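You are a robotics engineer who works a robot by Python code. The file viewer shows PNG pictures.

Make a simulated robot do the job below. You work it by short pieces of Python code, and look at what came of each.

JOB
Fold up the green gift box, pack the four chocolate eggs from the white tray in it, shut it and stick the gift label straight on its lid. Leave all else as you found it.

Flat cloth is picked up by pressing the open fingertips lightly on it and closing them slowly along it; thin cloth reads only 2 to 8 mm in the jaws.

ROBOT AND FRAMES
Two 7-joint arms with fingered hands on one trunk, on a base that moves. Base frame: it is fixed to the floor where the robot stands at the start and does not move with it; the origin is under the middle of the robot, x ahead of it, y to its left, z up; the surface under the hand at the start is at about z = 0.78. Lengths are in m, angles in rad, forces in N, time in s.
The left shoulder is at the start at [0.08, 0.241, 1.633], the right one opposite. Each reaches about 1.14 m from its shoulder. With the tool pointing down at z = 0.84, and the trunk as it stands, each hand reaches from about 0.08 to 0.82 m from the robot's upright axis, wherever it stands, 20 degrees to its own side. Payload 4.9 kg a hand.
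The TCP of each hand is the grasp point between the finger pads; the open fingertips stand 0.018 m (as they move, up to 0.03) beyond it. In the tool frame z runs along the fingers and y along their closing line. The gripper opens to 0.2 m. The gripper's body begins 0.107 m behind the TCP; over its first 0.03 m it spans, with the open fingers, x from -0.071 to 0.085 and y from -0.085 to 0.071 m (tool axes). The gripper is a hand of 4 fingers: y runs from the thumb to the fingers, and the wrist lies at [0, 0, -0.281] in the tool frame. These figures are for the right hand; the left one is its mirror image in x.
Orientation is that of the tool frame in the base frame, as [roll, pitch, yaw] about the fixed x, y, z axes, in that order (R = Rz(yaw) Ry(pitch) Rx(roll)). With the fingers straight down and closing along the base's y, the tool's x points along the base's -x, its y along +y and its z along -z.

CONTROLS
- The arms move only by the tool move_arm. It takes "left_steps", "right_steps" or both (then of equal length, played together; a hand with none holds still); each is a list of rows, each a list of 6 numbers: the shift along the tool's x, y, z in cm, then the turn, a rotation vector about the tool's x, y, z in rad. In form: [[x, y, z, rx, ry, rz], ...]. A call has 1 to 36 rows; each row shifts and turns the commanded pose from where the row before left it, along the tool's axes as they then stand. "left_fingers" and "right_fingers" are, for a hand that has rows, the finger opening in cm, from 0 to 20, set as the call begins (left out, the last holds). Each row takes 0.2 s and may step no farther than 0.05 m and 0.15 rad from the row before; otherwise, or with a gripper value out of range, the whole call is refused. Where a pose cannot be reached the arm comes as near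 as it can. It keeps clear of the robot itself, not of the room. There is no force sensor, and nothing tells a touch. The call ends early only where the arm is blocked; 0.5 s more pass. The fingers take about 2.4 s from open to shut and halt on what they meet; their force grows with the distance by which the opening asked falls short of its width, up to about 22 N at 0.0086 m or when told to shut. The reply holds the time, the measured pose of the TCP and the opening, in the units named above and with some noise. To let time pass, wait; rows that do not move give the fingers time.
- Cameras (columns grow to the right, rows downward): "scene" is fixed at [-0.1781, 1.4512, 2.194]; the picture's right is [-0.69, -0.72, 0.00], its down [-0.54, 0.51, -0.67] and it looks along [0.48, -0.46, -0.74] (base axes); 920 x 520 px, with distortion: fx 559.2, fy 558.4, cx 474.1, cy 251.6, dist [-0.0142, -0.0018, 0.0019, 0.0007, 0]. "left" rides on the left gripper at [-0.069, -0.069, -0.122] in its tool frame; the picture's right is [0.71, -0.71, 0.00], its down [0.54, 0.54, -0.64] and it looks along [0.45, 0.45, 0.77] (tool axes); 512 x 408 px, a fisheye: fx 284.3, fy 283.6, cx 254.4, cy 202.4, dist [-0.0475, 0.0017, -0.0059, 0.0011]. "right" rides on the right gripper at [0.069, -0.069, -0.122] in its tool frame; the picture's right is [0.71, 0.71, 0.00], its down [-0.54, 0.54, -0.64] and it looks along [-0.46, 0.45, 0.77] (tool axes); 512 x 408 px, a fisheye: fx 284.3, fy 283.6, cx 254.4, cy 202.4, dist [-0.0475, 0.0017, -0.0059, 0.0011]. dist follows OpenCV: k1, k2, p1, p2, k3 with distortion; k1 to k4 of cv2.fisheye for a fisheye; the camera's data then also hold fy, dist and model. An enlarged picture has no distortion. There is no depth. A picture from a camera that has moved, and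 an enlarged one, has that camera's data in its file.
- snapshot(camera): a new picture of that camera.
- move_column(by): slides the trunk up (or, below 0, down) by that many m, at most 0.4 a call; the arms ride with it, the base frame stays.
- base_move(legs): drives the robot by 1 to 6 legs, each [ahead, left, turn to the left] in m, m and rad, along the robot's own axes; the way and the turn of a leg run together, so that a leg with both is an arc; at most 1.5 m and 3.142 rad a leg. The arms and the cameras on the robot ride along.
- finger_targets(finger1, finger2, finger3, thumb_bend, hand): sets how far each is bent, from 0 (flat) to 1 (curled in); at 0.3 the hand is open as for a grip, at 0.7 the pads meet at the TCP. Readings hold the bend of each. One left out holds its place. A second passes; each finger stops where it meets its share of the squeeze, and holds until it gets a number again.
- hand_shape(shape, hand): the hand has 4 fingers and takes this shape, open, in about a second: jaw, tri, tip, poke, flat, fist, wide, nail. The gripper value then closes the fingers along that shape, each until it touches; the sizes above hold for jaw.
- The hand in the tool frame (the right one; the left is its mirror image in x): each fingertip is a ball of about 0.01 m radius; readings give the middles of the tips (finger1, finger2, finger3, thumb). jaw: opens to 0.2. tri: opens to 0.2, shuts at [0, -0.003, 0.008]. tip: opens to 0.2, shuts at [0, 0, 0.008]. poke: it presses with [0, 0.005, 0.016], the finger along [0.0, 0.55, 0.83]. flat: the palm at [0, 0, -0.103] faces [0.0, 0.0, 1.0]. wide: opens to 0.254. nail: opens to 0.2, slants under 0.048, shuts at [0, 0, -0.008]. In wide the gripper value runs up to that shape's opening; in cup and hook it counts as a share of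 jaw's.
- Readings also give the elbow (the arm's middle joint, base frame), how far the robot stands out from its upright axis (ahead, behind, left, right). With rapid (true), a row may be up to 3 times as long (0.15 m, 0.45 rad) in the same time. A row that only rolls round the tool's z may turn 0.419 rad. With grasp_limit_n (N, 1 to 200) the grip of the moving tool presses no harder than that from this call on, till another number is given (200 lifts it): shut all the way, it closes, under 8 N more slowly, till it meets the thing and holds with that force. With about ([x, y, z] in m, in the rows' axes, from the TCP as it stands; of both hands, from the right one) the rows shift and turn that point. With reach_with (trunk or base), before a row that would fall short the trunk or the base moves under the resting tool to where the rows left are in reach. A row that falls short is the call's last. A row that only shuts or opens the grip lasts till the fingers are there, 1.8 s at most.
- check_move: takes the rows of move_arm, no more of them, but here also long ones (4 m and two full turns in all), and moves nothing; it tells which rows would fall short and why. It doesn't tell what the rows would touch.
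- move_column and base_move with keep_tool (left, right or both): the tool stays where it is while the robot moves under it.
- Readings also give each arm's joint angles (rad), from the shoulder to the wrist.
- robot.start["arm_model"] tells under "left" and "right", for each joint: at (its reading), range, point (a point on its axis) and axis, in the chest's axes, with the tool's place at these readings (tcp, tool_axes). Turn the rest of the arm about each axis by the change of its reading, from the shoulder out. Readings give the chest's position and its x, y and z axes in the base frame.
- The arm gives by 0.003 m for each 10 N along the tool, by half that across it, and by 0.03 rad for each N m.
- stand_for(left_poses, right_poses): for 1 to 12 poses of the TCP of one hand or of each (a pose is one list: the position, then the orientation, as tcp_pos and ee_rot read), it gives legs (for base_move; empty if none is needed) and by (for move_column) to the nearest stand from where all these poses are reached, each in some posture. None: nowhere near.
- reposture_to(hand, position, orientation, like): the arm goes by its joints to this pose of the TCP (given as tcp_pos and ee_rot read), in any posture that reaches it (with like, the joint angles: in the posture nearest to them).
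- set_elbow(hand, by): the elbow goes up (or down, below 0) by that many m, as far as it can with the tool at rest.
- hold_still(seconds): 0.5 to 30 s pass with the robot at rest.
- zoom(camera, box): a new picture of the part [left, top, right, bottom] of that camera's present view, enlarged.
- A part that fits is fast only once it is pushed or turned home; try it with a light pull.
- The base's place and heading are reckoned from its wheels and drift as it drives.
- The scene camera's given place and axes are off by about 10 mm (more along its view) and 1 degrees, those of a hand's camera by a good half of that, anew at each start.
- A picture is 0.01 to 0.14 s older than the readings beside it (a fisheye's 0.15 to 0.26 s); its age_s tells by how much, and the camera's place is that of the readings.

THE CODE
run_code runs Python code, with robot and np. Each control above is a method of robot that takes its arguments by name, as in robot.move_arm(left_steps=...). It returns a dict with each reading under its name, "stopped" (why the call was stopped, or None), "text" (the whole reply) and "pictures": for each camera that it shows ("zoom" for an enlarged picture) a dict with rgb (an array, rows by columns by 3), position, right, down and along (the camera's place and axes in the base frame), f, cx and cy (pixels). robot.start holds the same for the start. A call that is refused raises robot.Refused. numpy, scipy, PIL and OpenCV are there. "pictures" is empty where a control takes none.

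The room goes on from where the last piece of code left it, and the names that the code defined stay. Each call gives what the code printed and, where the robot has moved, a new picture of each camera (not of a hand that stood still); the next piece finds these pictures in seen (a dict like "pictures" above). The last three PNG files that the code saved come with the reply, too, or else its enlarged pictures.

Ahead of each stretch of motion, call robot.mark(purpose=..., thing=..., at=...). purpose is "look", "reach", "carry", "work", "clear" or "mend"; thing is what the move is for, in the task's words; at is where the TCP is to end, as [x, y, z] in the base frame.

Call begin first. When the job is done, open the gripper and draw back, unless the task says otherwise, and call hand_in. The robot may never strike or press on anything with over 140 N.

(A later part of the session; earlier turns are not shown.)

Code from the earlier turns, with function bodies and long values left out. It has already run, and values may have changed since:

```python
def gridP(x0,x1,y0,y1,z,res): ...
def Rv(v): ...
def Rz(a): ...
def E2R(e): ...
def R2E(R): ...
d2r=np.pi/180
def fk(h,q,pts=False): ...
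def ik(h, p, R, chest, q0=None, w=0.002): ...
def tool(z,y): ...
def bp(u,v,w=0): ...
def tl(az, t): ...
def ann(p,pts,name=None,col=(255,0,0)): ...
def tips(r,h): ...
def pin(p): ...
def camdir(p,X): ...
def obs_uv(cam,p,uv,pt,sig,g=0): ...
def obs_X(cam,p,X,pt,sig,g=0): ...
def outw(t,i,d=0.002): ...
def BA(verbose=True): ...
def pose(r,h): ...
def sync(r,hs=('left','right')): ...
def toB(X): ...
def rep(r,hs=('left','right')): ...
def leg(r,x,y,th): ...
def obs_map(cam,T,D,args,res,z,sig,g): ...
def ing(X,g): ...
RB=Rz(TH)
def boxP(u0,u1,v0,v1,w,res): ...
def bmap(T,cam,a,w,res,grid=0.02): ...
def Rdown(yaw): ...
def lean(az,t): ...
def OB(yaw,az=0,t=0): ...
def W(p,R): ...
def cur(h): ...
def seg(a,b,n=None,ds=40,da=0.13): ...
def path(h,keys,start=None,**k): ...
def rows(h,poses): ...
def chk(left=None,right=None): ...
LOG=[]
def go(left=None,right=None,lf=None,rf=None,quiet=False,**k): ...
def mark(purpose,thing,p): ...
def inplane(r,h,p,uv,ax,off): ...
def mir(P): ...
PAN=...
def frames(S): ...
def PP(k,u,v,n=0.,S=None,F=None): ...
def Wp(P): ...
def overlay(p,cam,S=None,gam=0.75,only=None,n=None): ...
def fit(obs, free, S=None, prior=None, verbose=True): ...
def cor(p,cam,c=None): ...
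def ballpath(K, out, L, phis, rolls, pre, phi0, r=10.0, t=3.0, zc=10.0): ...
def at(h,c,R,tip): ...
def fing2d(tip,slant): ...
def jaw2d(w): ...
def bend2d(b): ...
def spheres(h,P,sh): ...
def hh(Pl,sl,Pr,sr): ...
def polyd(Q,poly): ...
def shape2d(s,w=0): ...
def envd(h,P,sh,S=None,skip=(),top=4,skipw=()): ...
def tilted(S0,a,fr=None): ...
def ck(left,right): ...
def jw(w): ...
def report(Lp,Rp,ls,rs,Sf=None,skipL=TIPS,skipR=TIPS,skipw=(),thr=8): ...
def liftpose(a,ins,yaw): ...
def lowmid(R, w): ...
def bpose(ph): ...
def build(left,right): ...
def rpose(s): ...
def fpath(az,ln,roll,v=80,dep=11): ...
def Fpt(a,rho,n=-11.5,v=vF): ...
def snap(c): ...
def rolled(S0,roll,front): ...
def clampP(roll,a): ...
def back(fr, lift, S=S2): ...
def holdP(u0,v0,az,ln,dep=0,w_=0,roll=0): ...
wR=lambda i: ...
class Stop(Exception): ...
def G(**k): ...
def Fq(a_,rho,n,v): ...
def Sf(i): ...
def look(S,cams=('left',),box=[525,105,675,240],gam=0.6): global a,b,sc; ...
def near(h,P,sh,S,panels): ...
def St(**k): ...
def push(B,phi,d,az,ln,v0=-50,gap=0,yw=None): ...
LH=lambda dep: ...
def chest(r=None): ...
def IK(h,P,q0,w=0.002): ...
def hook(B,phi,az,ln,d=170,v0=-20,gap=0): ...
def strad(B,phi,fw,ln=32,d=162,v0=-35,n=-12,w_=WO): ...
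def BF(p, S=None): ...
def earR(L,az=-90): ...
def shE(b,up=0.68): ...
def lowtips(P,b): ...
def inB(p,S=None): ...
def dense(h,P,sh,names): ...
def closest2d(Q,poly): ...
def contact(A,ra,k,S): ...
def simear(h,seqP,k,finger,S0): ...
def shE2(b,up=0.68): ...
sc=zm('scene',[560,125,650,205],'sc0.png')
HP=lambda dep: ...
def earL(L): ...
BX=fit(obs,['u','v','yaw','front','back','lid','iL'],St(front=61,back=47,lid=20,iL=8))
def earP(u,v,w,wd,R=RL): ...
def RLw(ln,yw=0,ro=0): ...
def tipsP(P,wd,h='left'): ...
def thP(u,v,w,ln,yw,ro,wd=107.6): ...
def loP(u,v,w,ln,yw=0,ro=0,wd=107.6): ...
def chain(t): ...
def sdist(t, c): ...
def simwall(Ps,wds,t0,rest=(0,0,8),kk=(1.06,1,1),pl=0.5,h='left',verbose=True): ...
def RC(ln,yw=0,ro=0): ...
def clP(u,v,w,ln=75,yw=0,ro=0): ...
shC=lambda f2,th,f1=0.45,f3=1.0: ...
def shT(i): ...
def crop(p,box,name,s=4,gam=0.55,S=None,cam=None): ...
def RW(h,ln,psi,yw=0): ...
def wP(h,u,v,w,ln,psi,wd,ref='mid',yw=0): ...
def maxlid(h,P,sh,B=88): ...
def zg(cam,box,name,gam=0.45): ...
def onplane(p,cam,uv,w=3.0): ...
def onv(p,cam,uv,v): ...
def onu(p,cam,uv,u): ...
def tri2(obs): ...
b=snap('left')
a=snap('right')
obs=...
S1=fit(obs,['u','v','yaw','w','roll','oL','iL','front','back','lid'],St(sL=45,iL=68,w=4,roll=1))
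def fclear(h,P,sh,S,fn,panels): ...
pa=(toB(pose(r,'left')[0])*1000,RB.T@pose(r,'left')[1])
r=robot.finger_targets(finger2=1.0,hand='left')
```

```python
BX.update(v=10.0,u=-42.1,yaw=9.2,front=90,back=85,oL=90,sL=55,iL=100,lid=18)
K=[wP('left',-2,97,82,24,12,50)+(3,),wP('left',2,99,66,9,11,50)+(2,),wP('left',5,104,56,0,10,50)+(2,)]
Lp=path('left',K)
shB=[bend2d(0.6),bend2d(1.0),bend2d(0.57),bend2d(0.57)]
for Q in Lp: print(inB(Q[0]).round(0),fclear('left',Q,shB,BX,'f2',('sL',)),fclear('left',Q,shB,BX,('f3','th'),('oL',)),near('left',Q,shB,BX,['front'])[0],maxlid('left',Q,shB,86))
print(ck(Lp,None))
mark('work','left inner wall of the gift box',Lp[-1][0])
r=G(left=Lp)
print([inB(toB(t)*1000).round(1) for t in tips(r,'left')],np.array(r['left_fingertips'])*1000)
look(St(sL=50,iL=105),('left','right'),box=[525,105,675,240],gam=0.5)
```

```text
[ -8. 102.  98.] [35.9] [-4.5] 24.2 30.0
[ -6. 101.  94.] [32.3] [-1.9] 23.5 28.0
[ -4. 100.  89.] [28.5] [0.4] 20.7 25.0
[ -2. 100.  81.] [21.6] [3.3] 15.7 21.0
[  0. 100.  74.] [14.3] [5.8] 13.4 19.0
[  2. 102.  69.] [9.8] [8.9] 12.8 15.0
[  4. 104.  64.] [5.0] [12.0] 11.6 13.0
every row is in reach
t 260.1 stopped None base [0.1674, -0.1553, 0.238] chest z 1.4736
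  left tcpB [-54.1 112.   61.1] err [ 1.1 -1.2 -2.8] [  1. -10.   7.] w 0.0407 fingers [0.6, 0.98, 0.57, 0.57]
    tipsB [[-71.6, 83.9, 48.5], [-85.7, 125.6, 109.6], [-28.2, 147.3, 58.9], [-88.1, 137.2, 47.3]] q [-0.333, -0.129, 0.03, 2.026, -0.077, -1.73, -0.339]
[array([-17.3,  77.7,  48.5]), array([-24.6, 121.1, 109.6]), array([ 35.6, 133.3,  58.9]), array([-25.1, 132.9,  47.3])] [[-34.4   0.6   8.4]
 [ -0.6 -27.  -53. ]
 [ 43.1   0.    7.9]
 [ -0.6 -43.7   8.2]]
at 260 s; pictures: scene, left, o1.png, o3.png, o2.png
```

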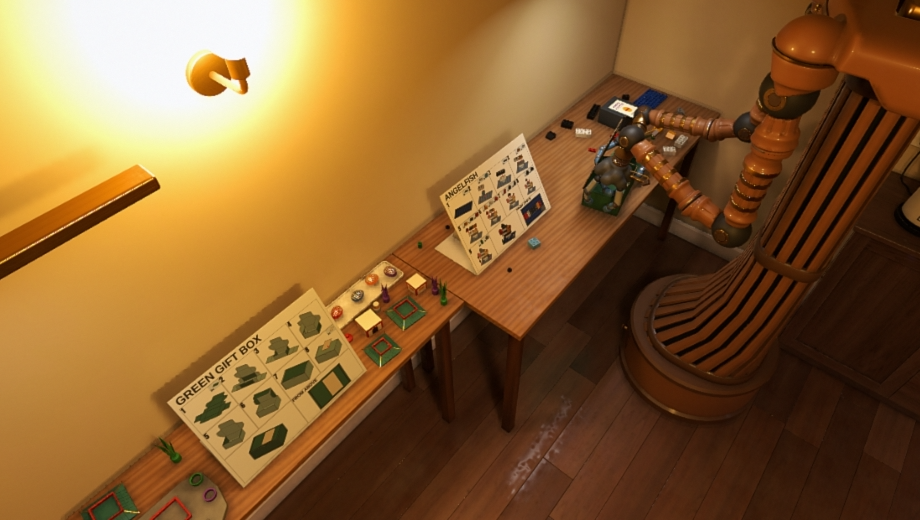

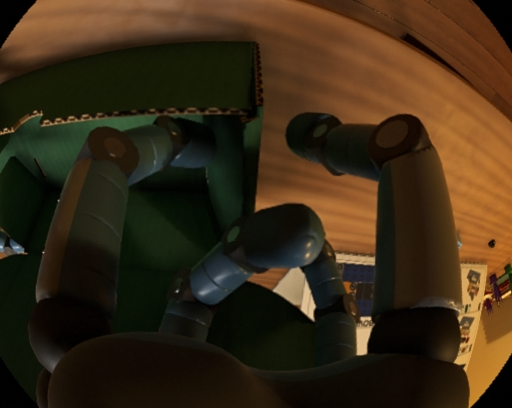

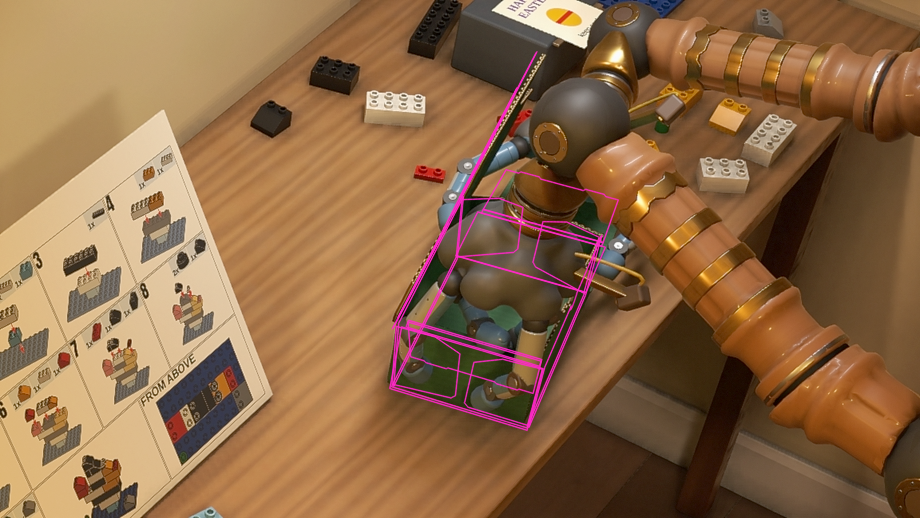

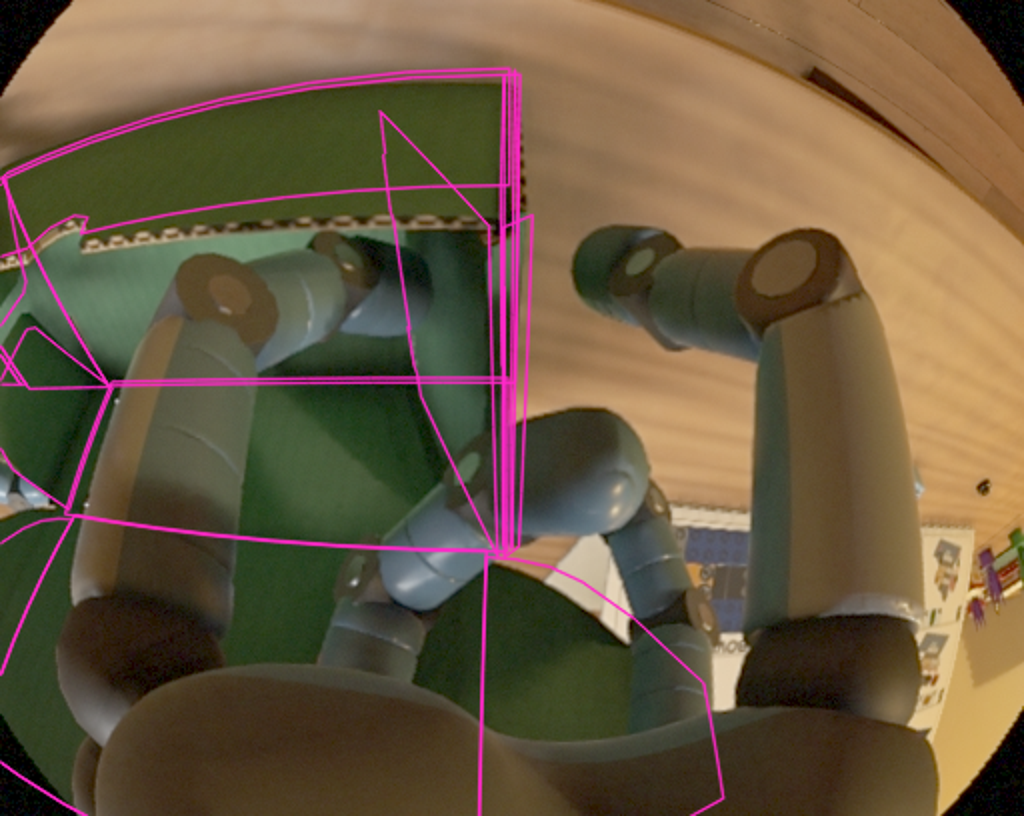

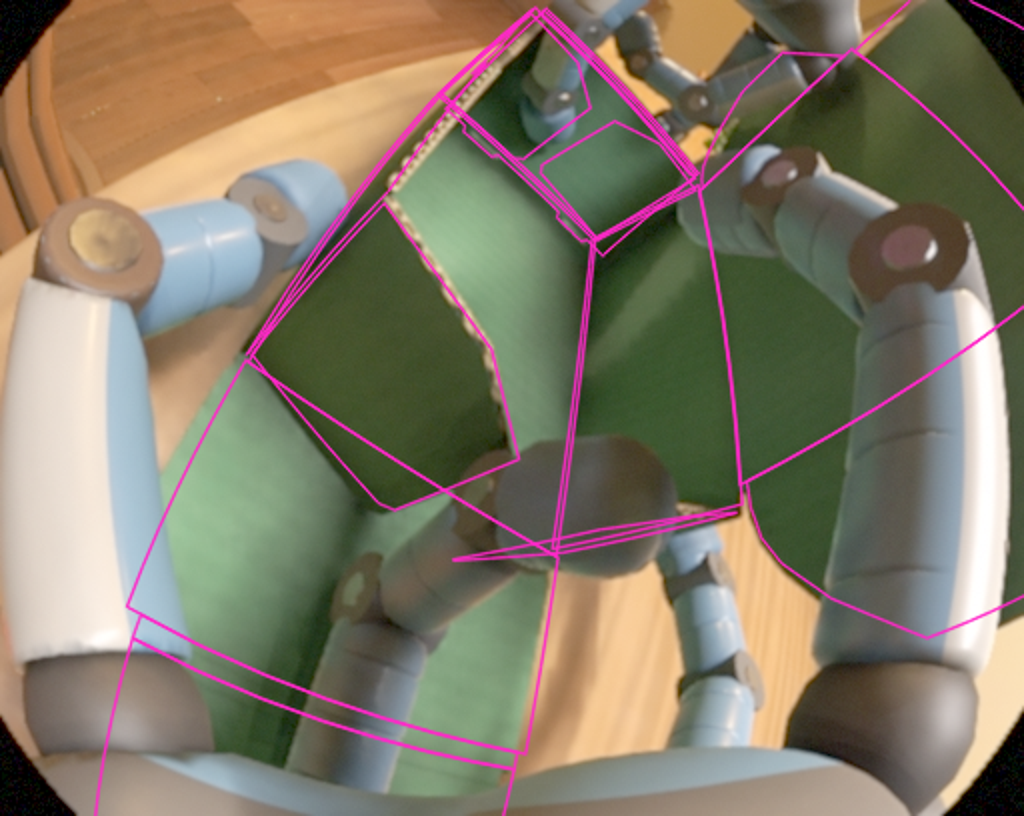

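```python
r=robot.finger_targets(finger1=0.71,finger3=0.67,thumb_bend=0.67,hand='left'); rep(r,('left',))
print([inB(toB(t)*1000).round(1) for t in tips(r,'left')],np.array(r['left_fingertips'])*1000)
z1=zg('right',[215,20,315,125],'x.png',0.4)
z2=zg('left',[190,60,330,240],'y.png',0.4)
```

```text
t 261.6 stopped None base [0.1674, -0.1553, 0.238] chest z 1.4736
  left tcpB [-54.2 112.3  60.7] err [ 0.9 -0.9 -3.2] [ 2. -7.  3.] w 0.0184 fingers [0.62, 1.0, 0.63, 0.67]
    tipsB [[-63.3, 90.5, 45.2], [-85.2, 126.6, 114.0], [-38.0, 133.5, 54.1], [-67.5, 122.7, 49.1]] q [-0.333, -0.129, 0.03, 2.025, -0.079, -1.731, -0.342]
[array([-8.1, 82.9, 45.2]), array([-23.9, 121.9, 114. ]), array([ 23.8, 121.3,  54.1]), array([ -7.1, 115.3,  49.1])] [[-24.9   3.5  13. ]
 [  0.7 -26.3 -57.5]
 [ 25.6  -0.2  10. ]
 [ -0.7 -18.2   9.4]]
at 262 s; pictures: scene, left, x.png, y.png
```

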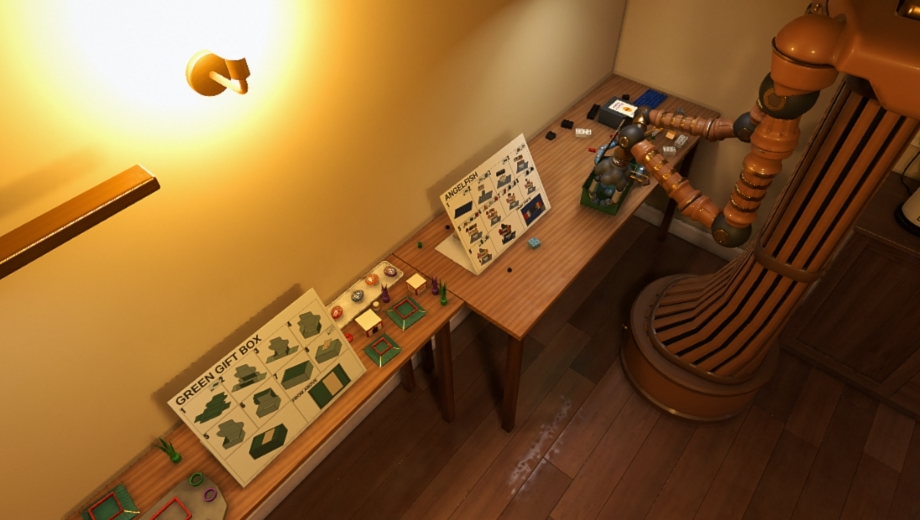

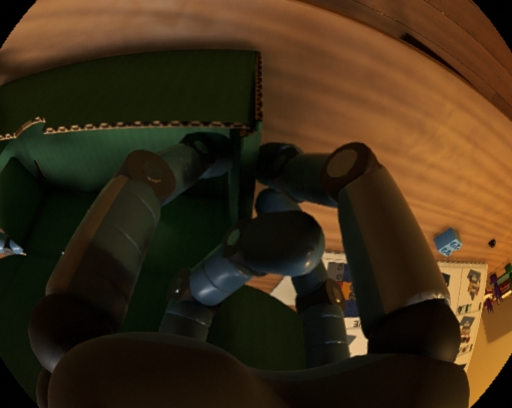

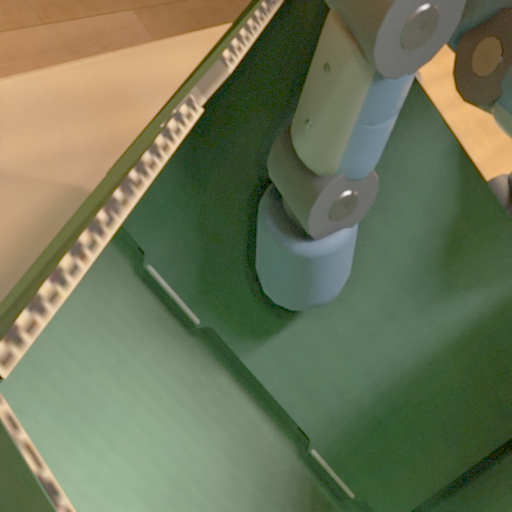

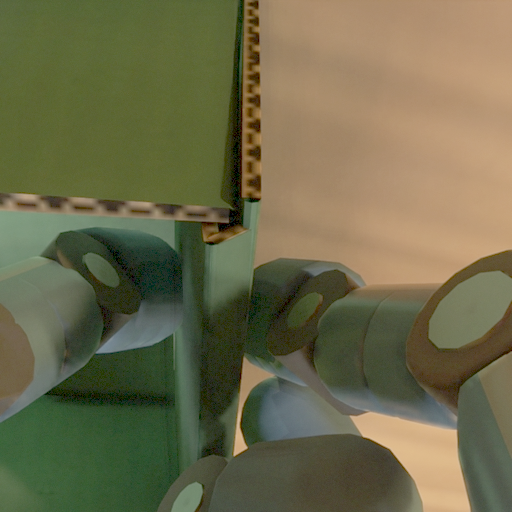

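```python
p,R=cur('left')
Lp=[(p+np.array([0,0,-d]),R) for d in (4,8,11)]
mark('work','tabs of the left wall',Lp[-1][0])
r=G(left=Lp)
print([inB(toB(t)*1000).round(1) for t in tips(r,'left')],np.array(r['left_fingertips'])*1000)
z1=zg('right',[215,20,315,125],'x.png',0.4)
z2=zg('left',[190,60,330,240],'y.png',0.4)
```

```text
t 263.1 stopped None base [0.1674, -0.1553, 0.238] chest z 1.4737
  left tcpB [-53.3 112.   52.5] err [ 1.9 -1.2 -0.4] [-1. -8.  4.] w 0.0132 fingers [0.64, 1.0, 0.67, 0.69]
    tipsB [[-62.6, 96.4, 36.5], [-85.1, 125.5, 106.9], [-41.0, 126.4, 45.6], [-67.6, 124.5, 39.0]] q [-0.333, -0.133, 0.03, 2.007, -0.075, -1.707, -0.339]
[array([-6.4, 88.6, 36.5]), array([-24. , 120.9, 106.9]), array([ 19.7, 114.7,  45.6]), array([ -6.9, 117.1,  39. ])] [[-20.   -0.4  13.6]
 [ -0.3 -26.4 -58.8]
 [ 17.8   0.6   9.4]
 [  0.2 -20.5  11.1]]
at 263 s; pictures: scene, left, x.png, y.png
```

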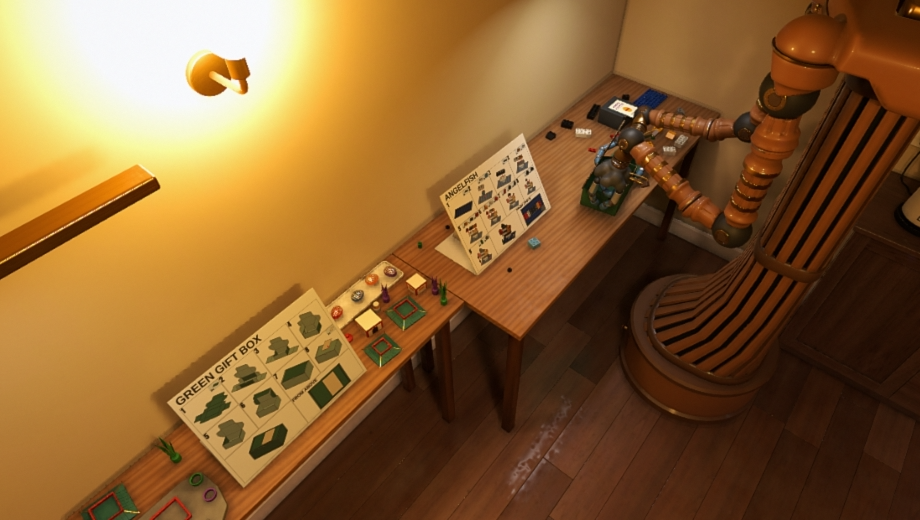

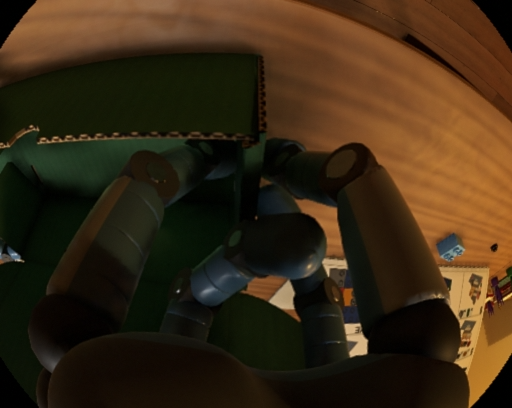

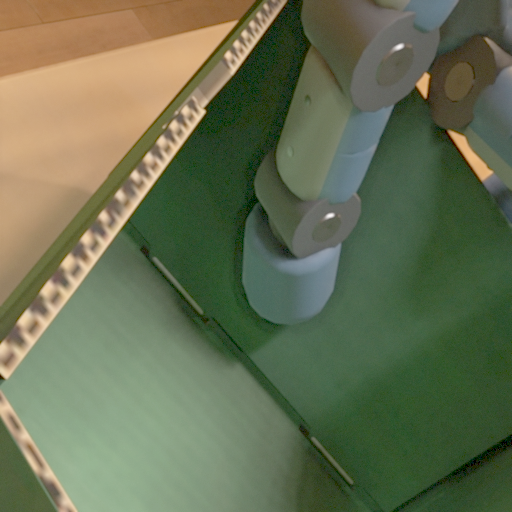

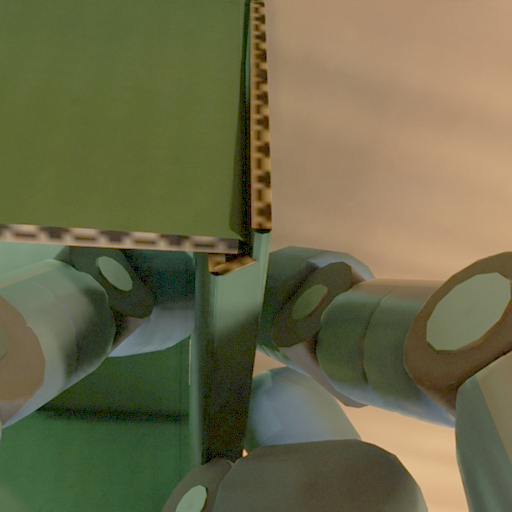

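```python
p,R=cur('left')
Lp=[(p+np.array([0,0,-d]),R) for d in (3,6)]
r=G(left=Lp)
print([inB(toB(t)*1000).round(1) for t in tips(r,'left')],np.array(r['left_fingertips'])*1000); print([k for k in r if k not in LOG[-2]])
z1=zg('right',[215,20,315,125],'x.png',0.4)
z2=zg('left',[190,60,330,240],'y.png',0.4)
```

```text
t 264.0 stopped None base [0.1674, -0.1552, 0.238] chest z 1.4736
  left tcpB [-53.2 114.1  49.4] err [1.9 0.8 2.5] [ 1. -6.  5.] w 0.0106 fingers [0.64, 1.0, 0.67, 0.66]
    tipsB [[-62.9, 99.9, 35.0], [-85.3, 128.4, 104.5], [-42.5, 128.5, 43.3], [-65.1, 124.6, 40.0]] q [-0.333, -0.131, 0.03, 1.998, -0.075, -1.702, -0.34]
[array([-6.1, 92.1, 35. ]), array([-23.7, 123.8, 104.5]), array([ 18.5, 117. ,  43.3]), array([ -4.4, 116.8,  40. ])] [[-18.8  -1.3  12. ]
 [  0.3 -27.1 -59.5]
 [ 17.   -0.6   8.3]
 [  0.6 -16.9   7.4]]
[]
at 264 s; pictures: scene, left, x.png, y.png
```

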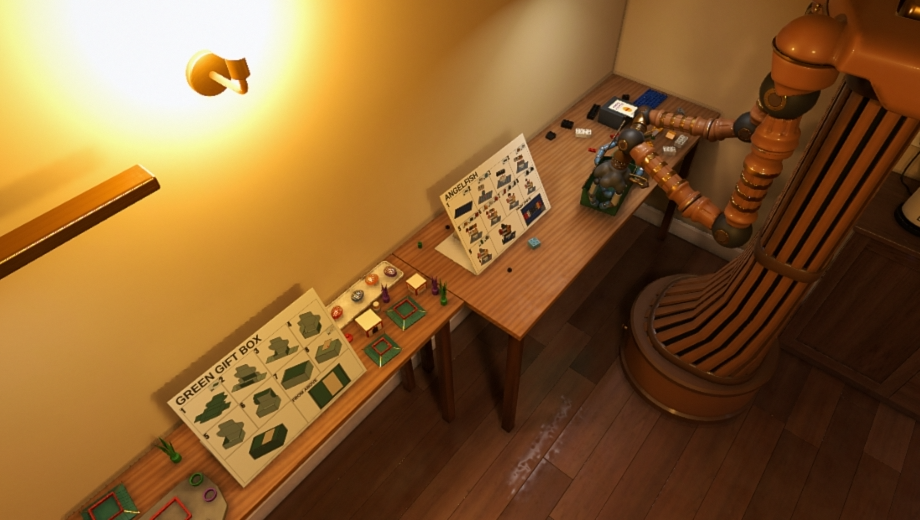

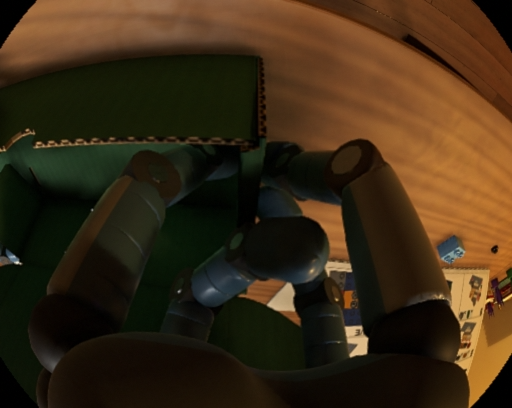

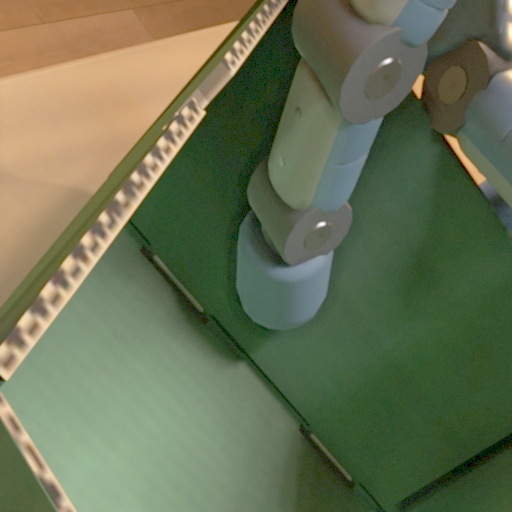

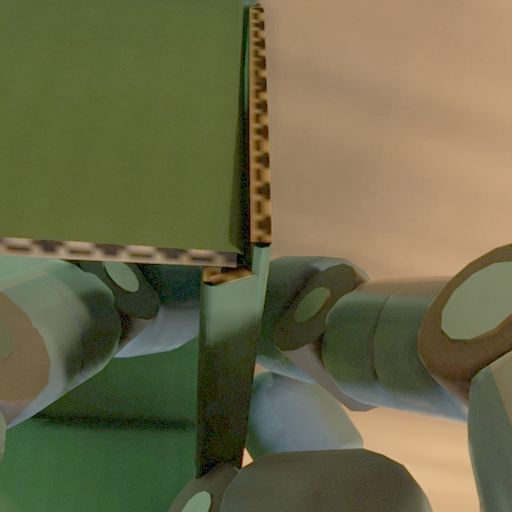

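```python
za=zg('right',[235,60,265,90],'z.png',0.35)
p,R=cur('left'); Rb=Rz(BX['yaw']*d2r)
Lp=[(p+Rb@np.array([0,-d*0.4,-d]),R) for d in (2.5,5)]
r=G(left=Lp)
print([inB(toB(t)*1000).round(1) for t in tips(r,'left')],np.array(r['left_fingertips'])*1000); print([k for k in r if k not in LOG[-2]])
z1=zg('right',[235,60,265,90],'x.png',0.35)
z2=zg('left',[220,120,280,180],'y.png',0.4)
```

```text
t 264.9 stopped None base [0.1674, -0.1552, 0.238] chest z 1.4735
  left tcpB [-51.9 111.3  45.3] err [2.9 0.  3.4] [-1. -8.  4.] w 0.0112 fingers [0.65, 1.0, 0.67, 0.68]
    tipsB [[-61.6, 97.1, 31.4], [-85.5, 126.7, 104.7], [-40.3, 126.5, 39.4], [-66.1, 123.5, 33.2]] q [-0.333, -0.131, 0.028, 1.99, -0.075, -1.695, -0.337]
[array([-5.3, 89.1, 31.4]), array([-24.2, 122.2, 104.7]), array([ 20.4, 114.7,  39.4]), array([ -5.6, 115.9,  33.2])] [[-18.8  -1.3  11.5]
 [  0.9 -28.3 -64. ]
 [ 18.2  -0.3   8.3]
 [  0.3 -20.1   9.7]]
[]
at 265 s; pictures: scene, z.png, x.png, y.png
```

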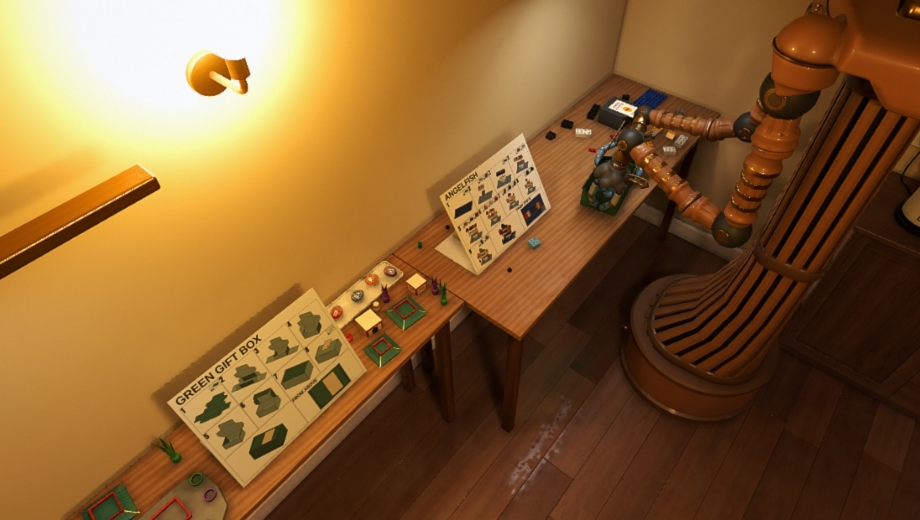

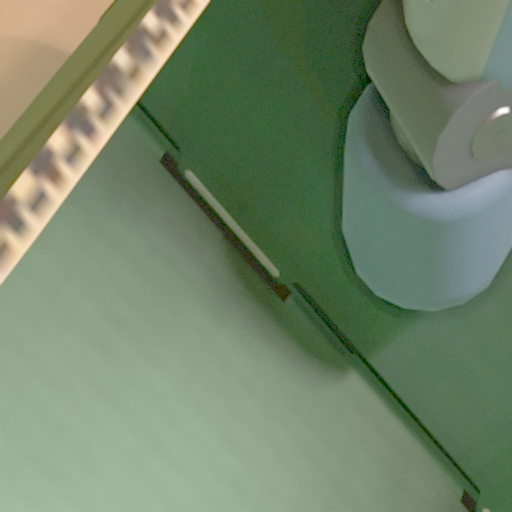

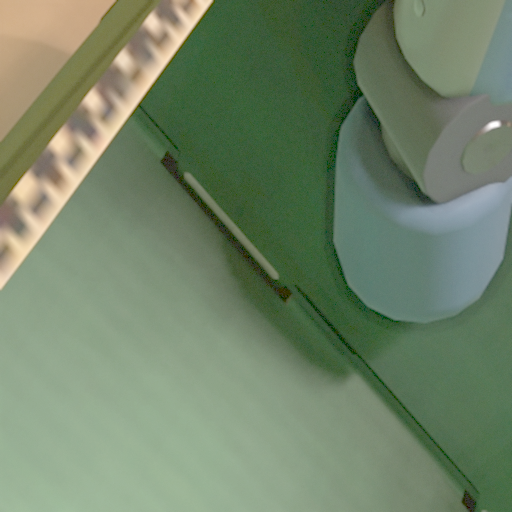

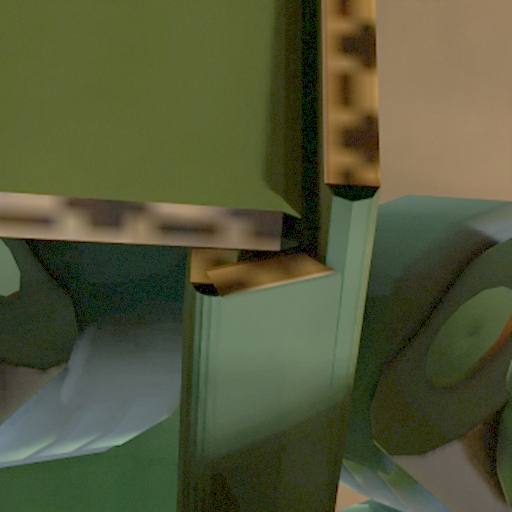

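```python
print(r['right_bend'],np.array(r['right_fingertips'])*1000)
r=robot.finger_targets(finger2=0.375,thumb_bend=0.425,hand='right'); rep(r)
print([inB(toB(t)*1000).round(1) for t in tips(r,'left')],[inB(toB(t)*1000).round(1) for t in tips(r,'right')]); print([k for k in r if k not in LOG[-2]])
z0=zg('right',[215,20,315,125],'z.png',0.4)
z1=zg('right',[235,60,265,90],'x.png',0.35)
z2=zg('left',[220,120,280,180],'y.png',0.4)
```

```text
[0.45, 0.4, 1.0, 0.47] [[ 71.9  -0.4   8.7]
 [ -1.2  85.2   5.5]
 [ 26.2   0.  -56.7]
 [ -0.3 -67.1   9.8]]
t 266.2 stopped None base [0.1673, -0.1552, 0.238] chest z 1.4735
  left tcpB [-52.2 111.4  45.3] err [2.6 0.1 3.4] [-6. -3.  2.] w 0.0103 fingers [0.64, 1.0, 0.67, 0.67]
    tipsB [[-63.4, 97.4, 30.7], [-86.0, 125.9, 103.9], [-40.4, 124.6, 38.8], [-63.7, 120.5, 35.1]] q [-0.332, -0.129, 0.03, 1.988, -0.068, -1.698, -0.339]
  right tcpB [-36.  -92.3  50.3] err [ 1.9  0.3 -0.8] [ 2. -3.  2.] w 0.0927 fingers [0.45, 0.37, 1.0, 0.43]
    tipsB [[-40.2, -65.7, 117.6], [55.2, -72.3, 48.8], [-29.5, -139.9, 90.2], [-116.0, -95.9, 47.9]] q [0.813, 0.134, -0.714, 1.244, 1.347, -1.752, -0.29]
[array([-7.1, 89.7, 30.7]), array([-24.8, 121.5, 103.9]), array([ 20. , 112.8,  38.8]), array([ -3.6, 112.5,  35.1])] [array([-10.3, -75. , 117.6]), array([ 82.9, -96.7,  48.8]), array([ -11.6, -150. ,   90.2]), array([-89.9, -92.7,  47.9])]
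[]
at 266 s; pictures: scene, right, z.png, x.png, y.png
```

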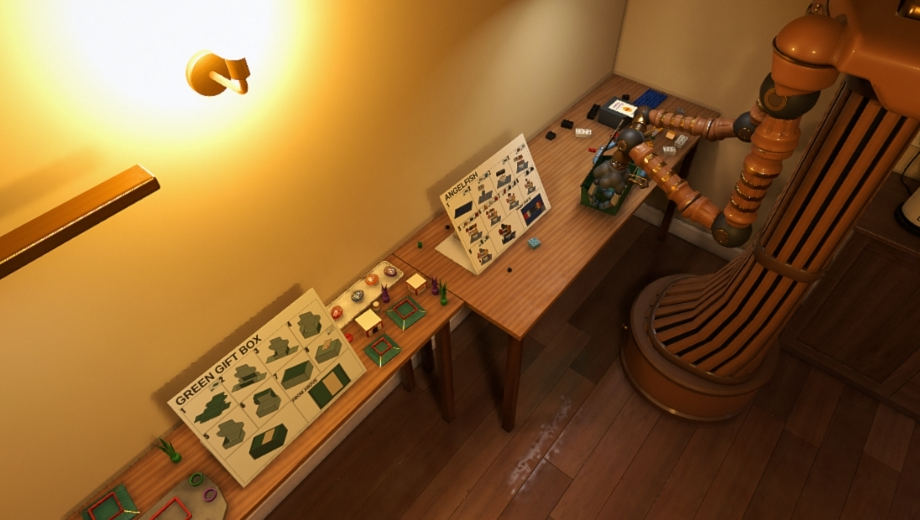

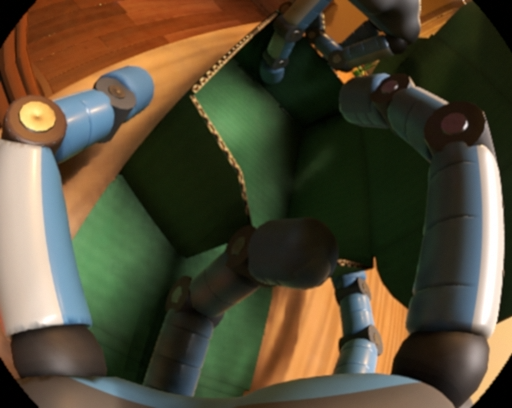

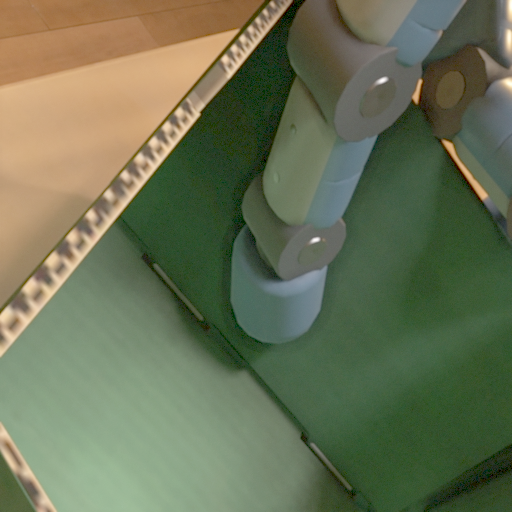

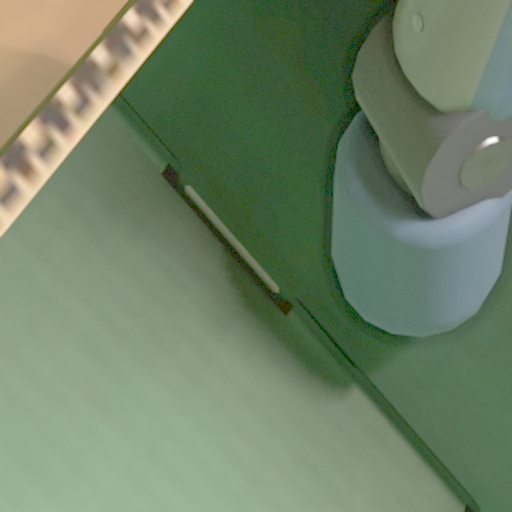

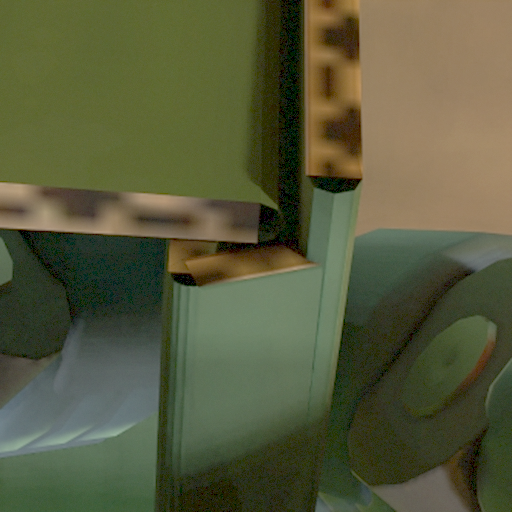

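```python
r=robot.finger_targets(finger1=0.6,finger3=0.62,thumb_bend=0.62,hand='left'); rep(r,('left',))
print([inB(toB(t)*1000).round(1) for t in tips(r,'left')],np.array(r['left_fingertips'])*1000); print([k for k in r if k not in LOG[-2]])
z0=zg('right',[215,20,315,125],'z.png',0.4)
z1=zg('right',[235,60,265,90],'x.png',0.35)
z2=zg('left',[220,120,280,180],'y.png',0.4)
```

```text
t 267.1 stopped None base [0.1674, -0.1552, 0.238] chest z 1.4735
  left tcpB [-51.  111.1  46.2] err [ 3.8 -0.2  4.3] [-9. -5.  4.] w 0.0266 fingers [0.6, 1.0, 0.62, 0.62]
    tipsB [[-67.7, 86.8, 28.9], [-85.2, 124.6, 106.0], [-32.9, 134.8, 42.3], [-73.1, 128.3, 33.5]] q [-0.332, -0.131, 0.03, 1.99, -0.07, -1.693, -0.339]
[array([-13. ,  79.9,  28.9]), array([-24.2, 120.1, 106. ]), array([ 29. , 121.8,  42.3]), array([-11.7, 121.7,  33.5])] [[-31.3  -1.5  13.6]
 [ -1.4 -27.4 -64.6]
 [ 29.2   0.2   7.5]
 [ -0.1 -29.4   8.9]]
[]
at 267 s; pictures: scene, left, z.png, x.png, y.png
```

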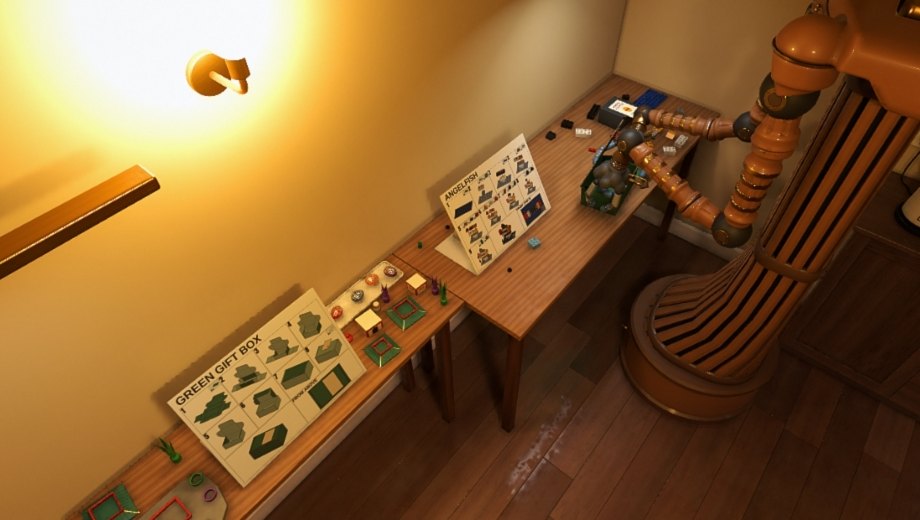

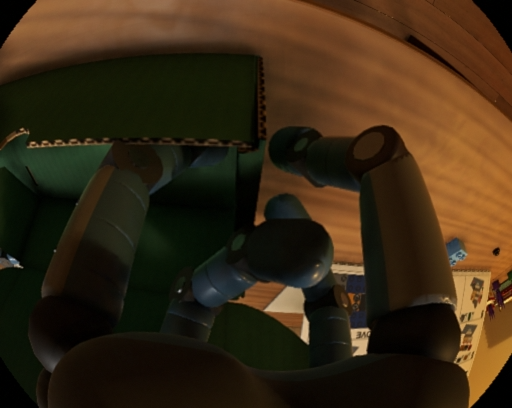

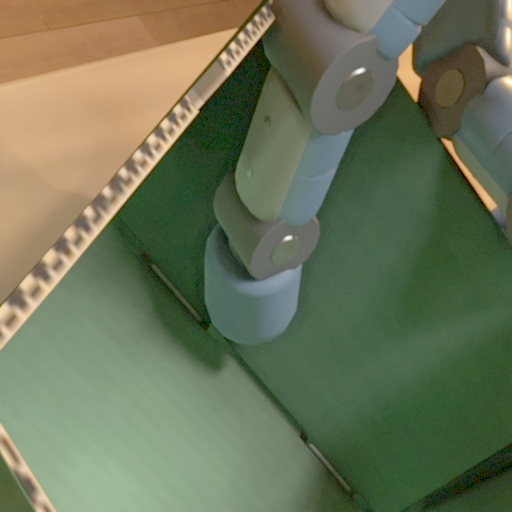

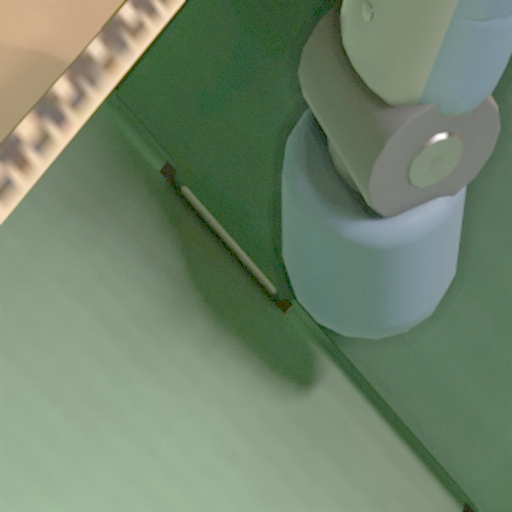

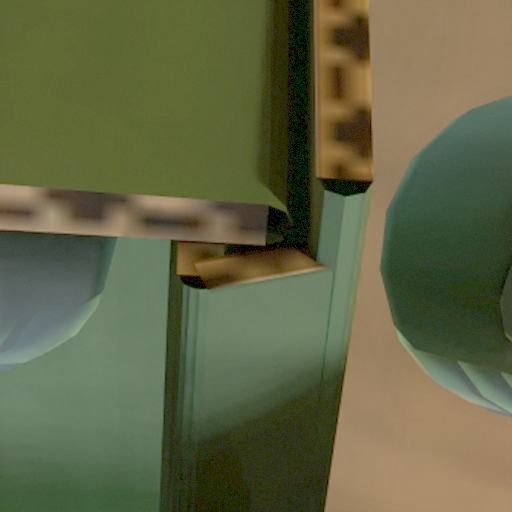

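```python
p,R=cur('left')
Lp=[(p+np.array([0,0,d]),R) for d in (8,16,24)]
mark('clear','left wall of the gift box',Lp[-1][0])
r=G(left=Lp)
print([inB(toB(t)*1000).round(1) for t in tips(r,'left')],np.array(r['left_fingertips'])*1000); print([k for k in r if k not in LOG[-2]])
z0=zg('right',[215,20,315,125],'z.png',0.4)
z1=zg('right',[235,60,265,90],'x.png',0.35)
z2=zg('left',[220,90,280,150],'y.png',0.4)
```

```text
t 268.3 stopped None base [0.1673, -0.1553, 0.238] chest z 1.4732
  left tcpB [-54.2 110.1  63.6] err [ 0.7 -1.2 -2.3] [ 0. -7.  1.] w 0.0253 fingers [0.61, 1.0, 0.62, 0.62]
    tipsB [[-72.1, 87.1, 48.0], [-84.0, 123.3, 116.8], [-35.9, 133.8, 59.9], [-76.2, 127.5, 51.1]] q [-0.335, -0.126, 0.023, 2.03, -0.08, -1.738, -0.337]
[array([-17.2,  80.9,  48. ]), array([-23.2, 118.5, 116.8]), array([ 25.9, 121.2,  59.9]), array([-14.8, 121.4,  51.1])] [[-30.8  -2.9  11.5]
 [  0.4 -24.8 -57.3]
 [ 29.2   0.2   7.5]
 [ -0.1 -29.4   8.9]]
[]
at 268 s; pictures: scene, left, z.png, x.png, y.png
```

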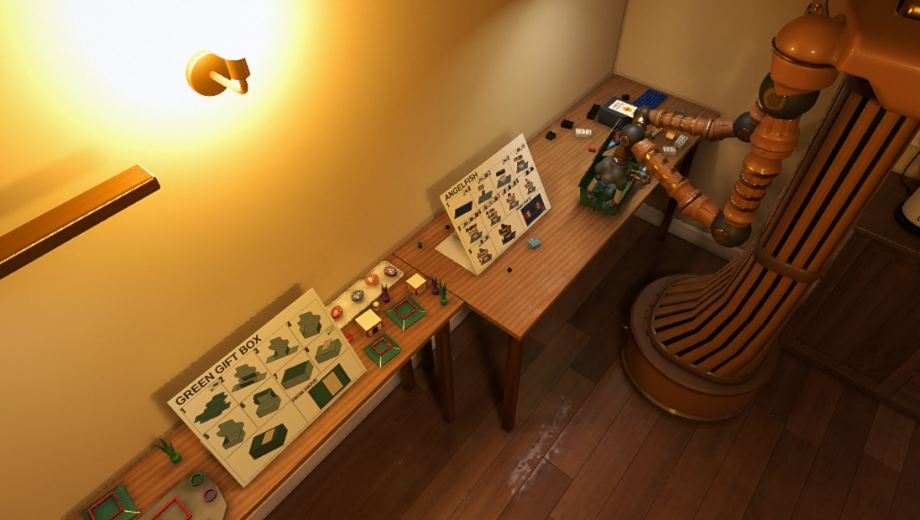

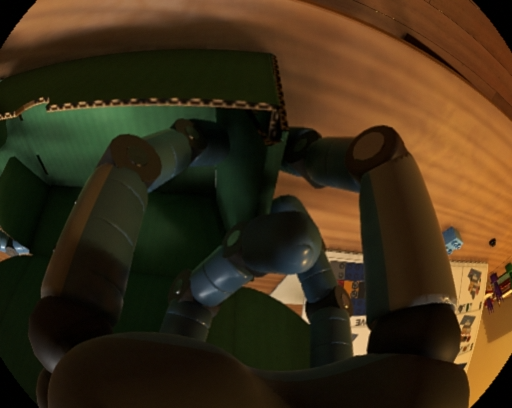

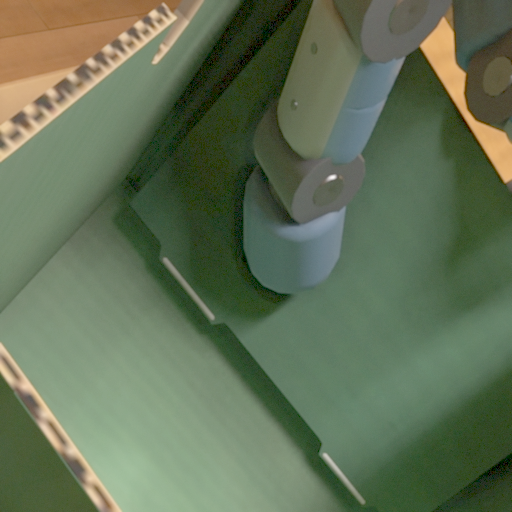

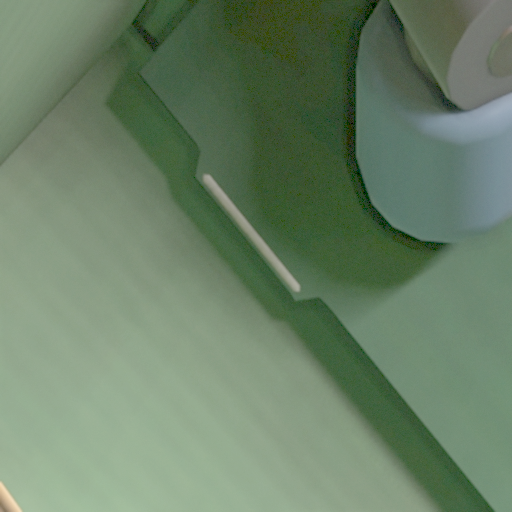

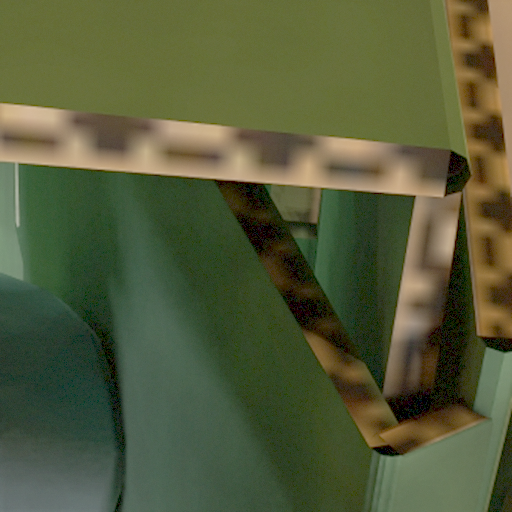

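```python
look(St(front=80,back=78,oL=85,sL=55,iL=110),('left','right'),box=[525,105,675,240],gam=0.5)
print([inB(toB(t)*1000).round(1) for t in tips(r,'right')])
```

```text
[array([ -9.8, -75.3, 117.5]), array([ 83.3, -96.9,  48.8]), array([ -11.1, -150.2,   90.2]), array([-89.5, -93.1,  47.9])]
at 268 s; pictures: o1.png, o3.png, o2.png
```

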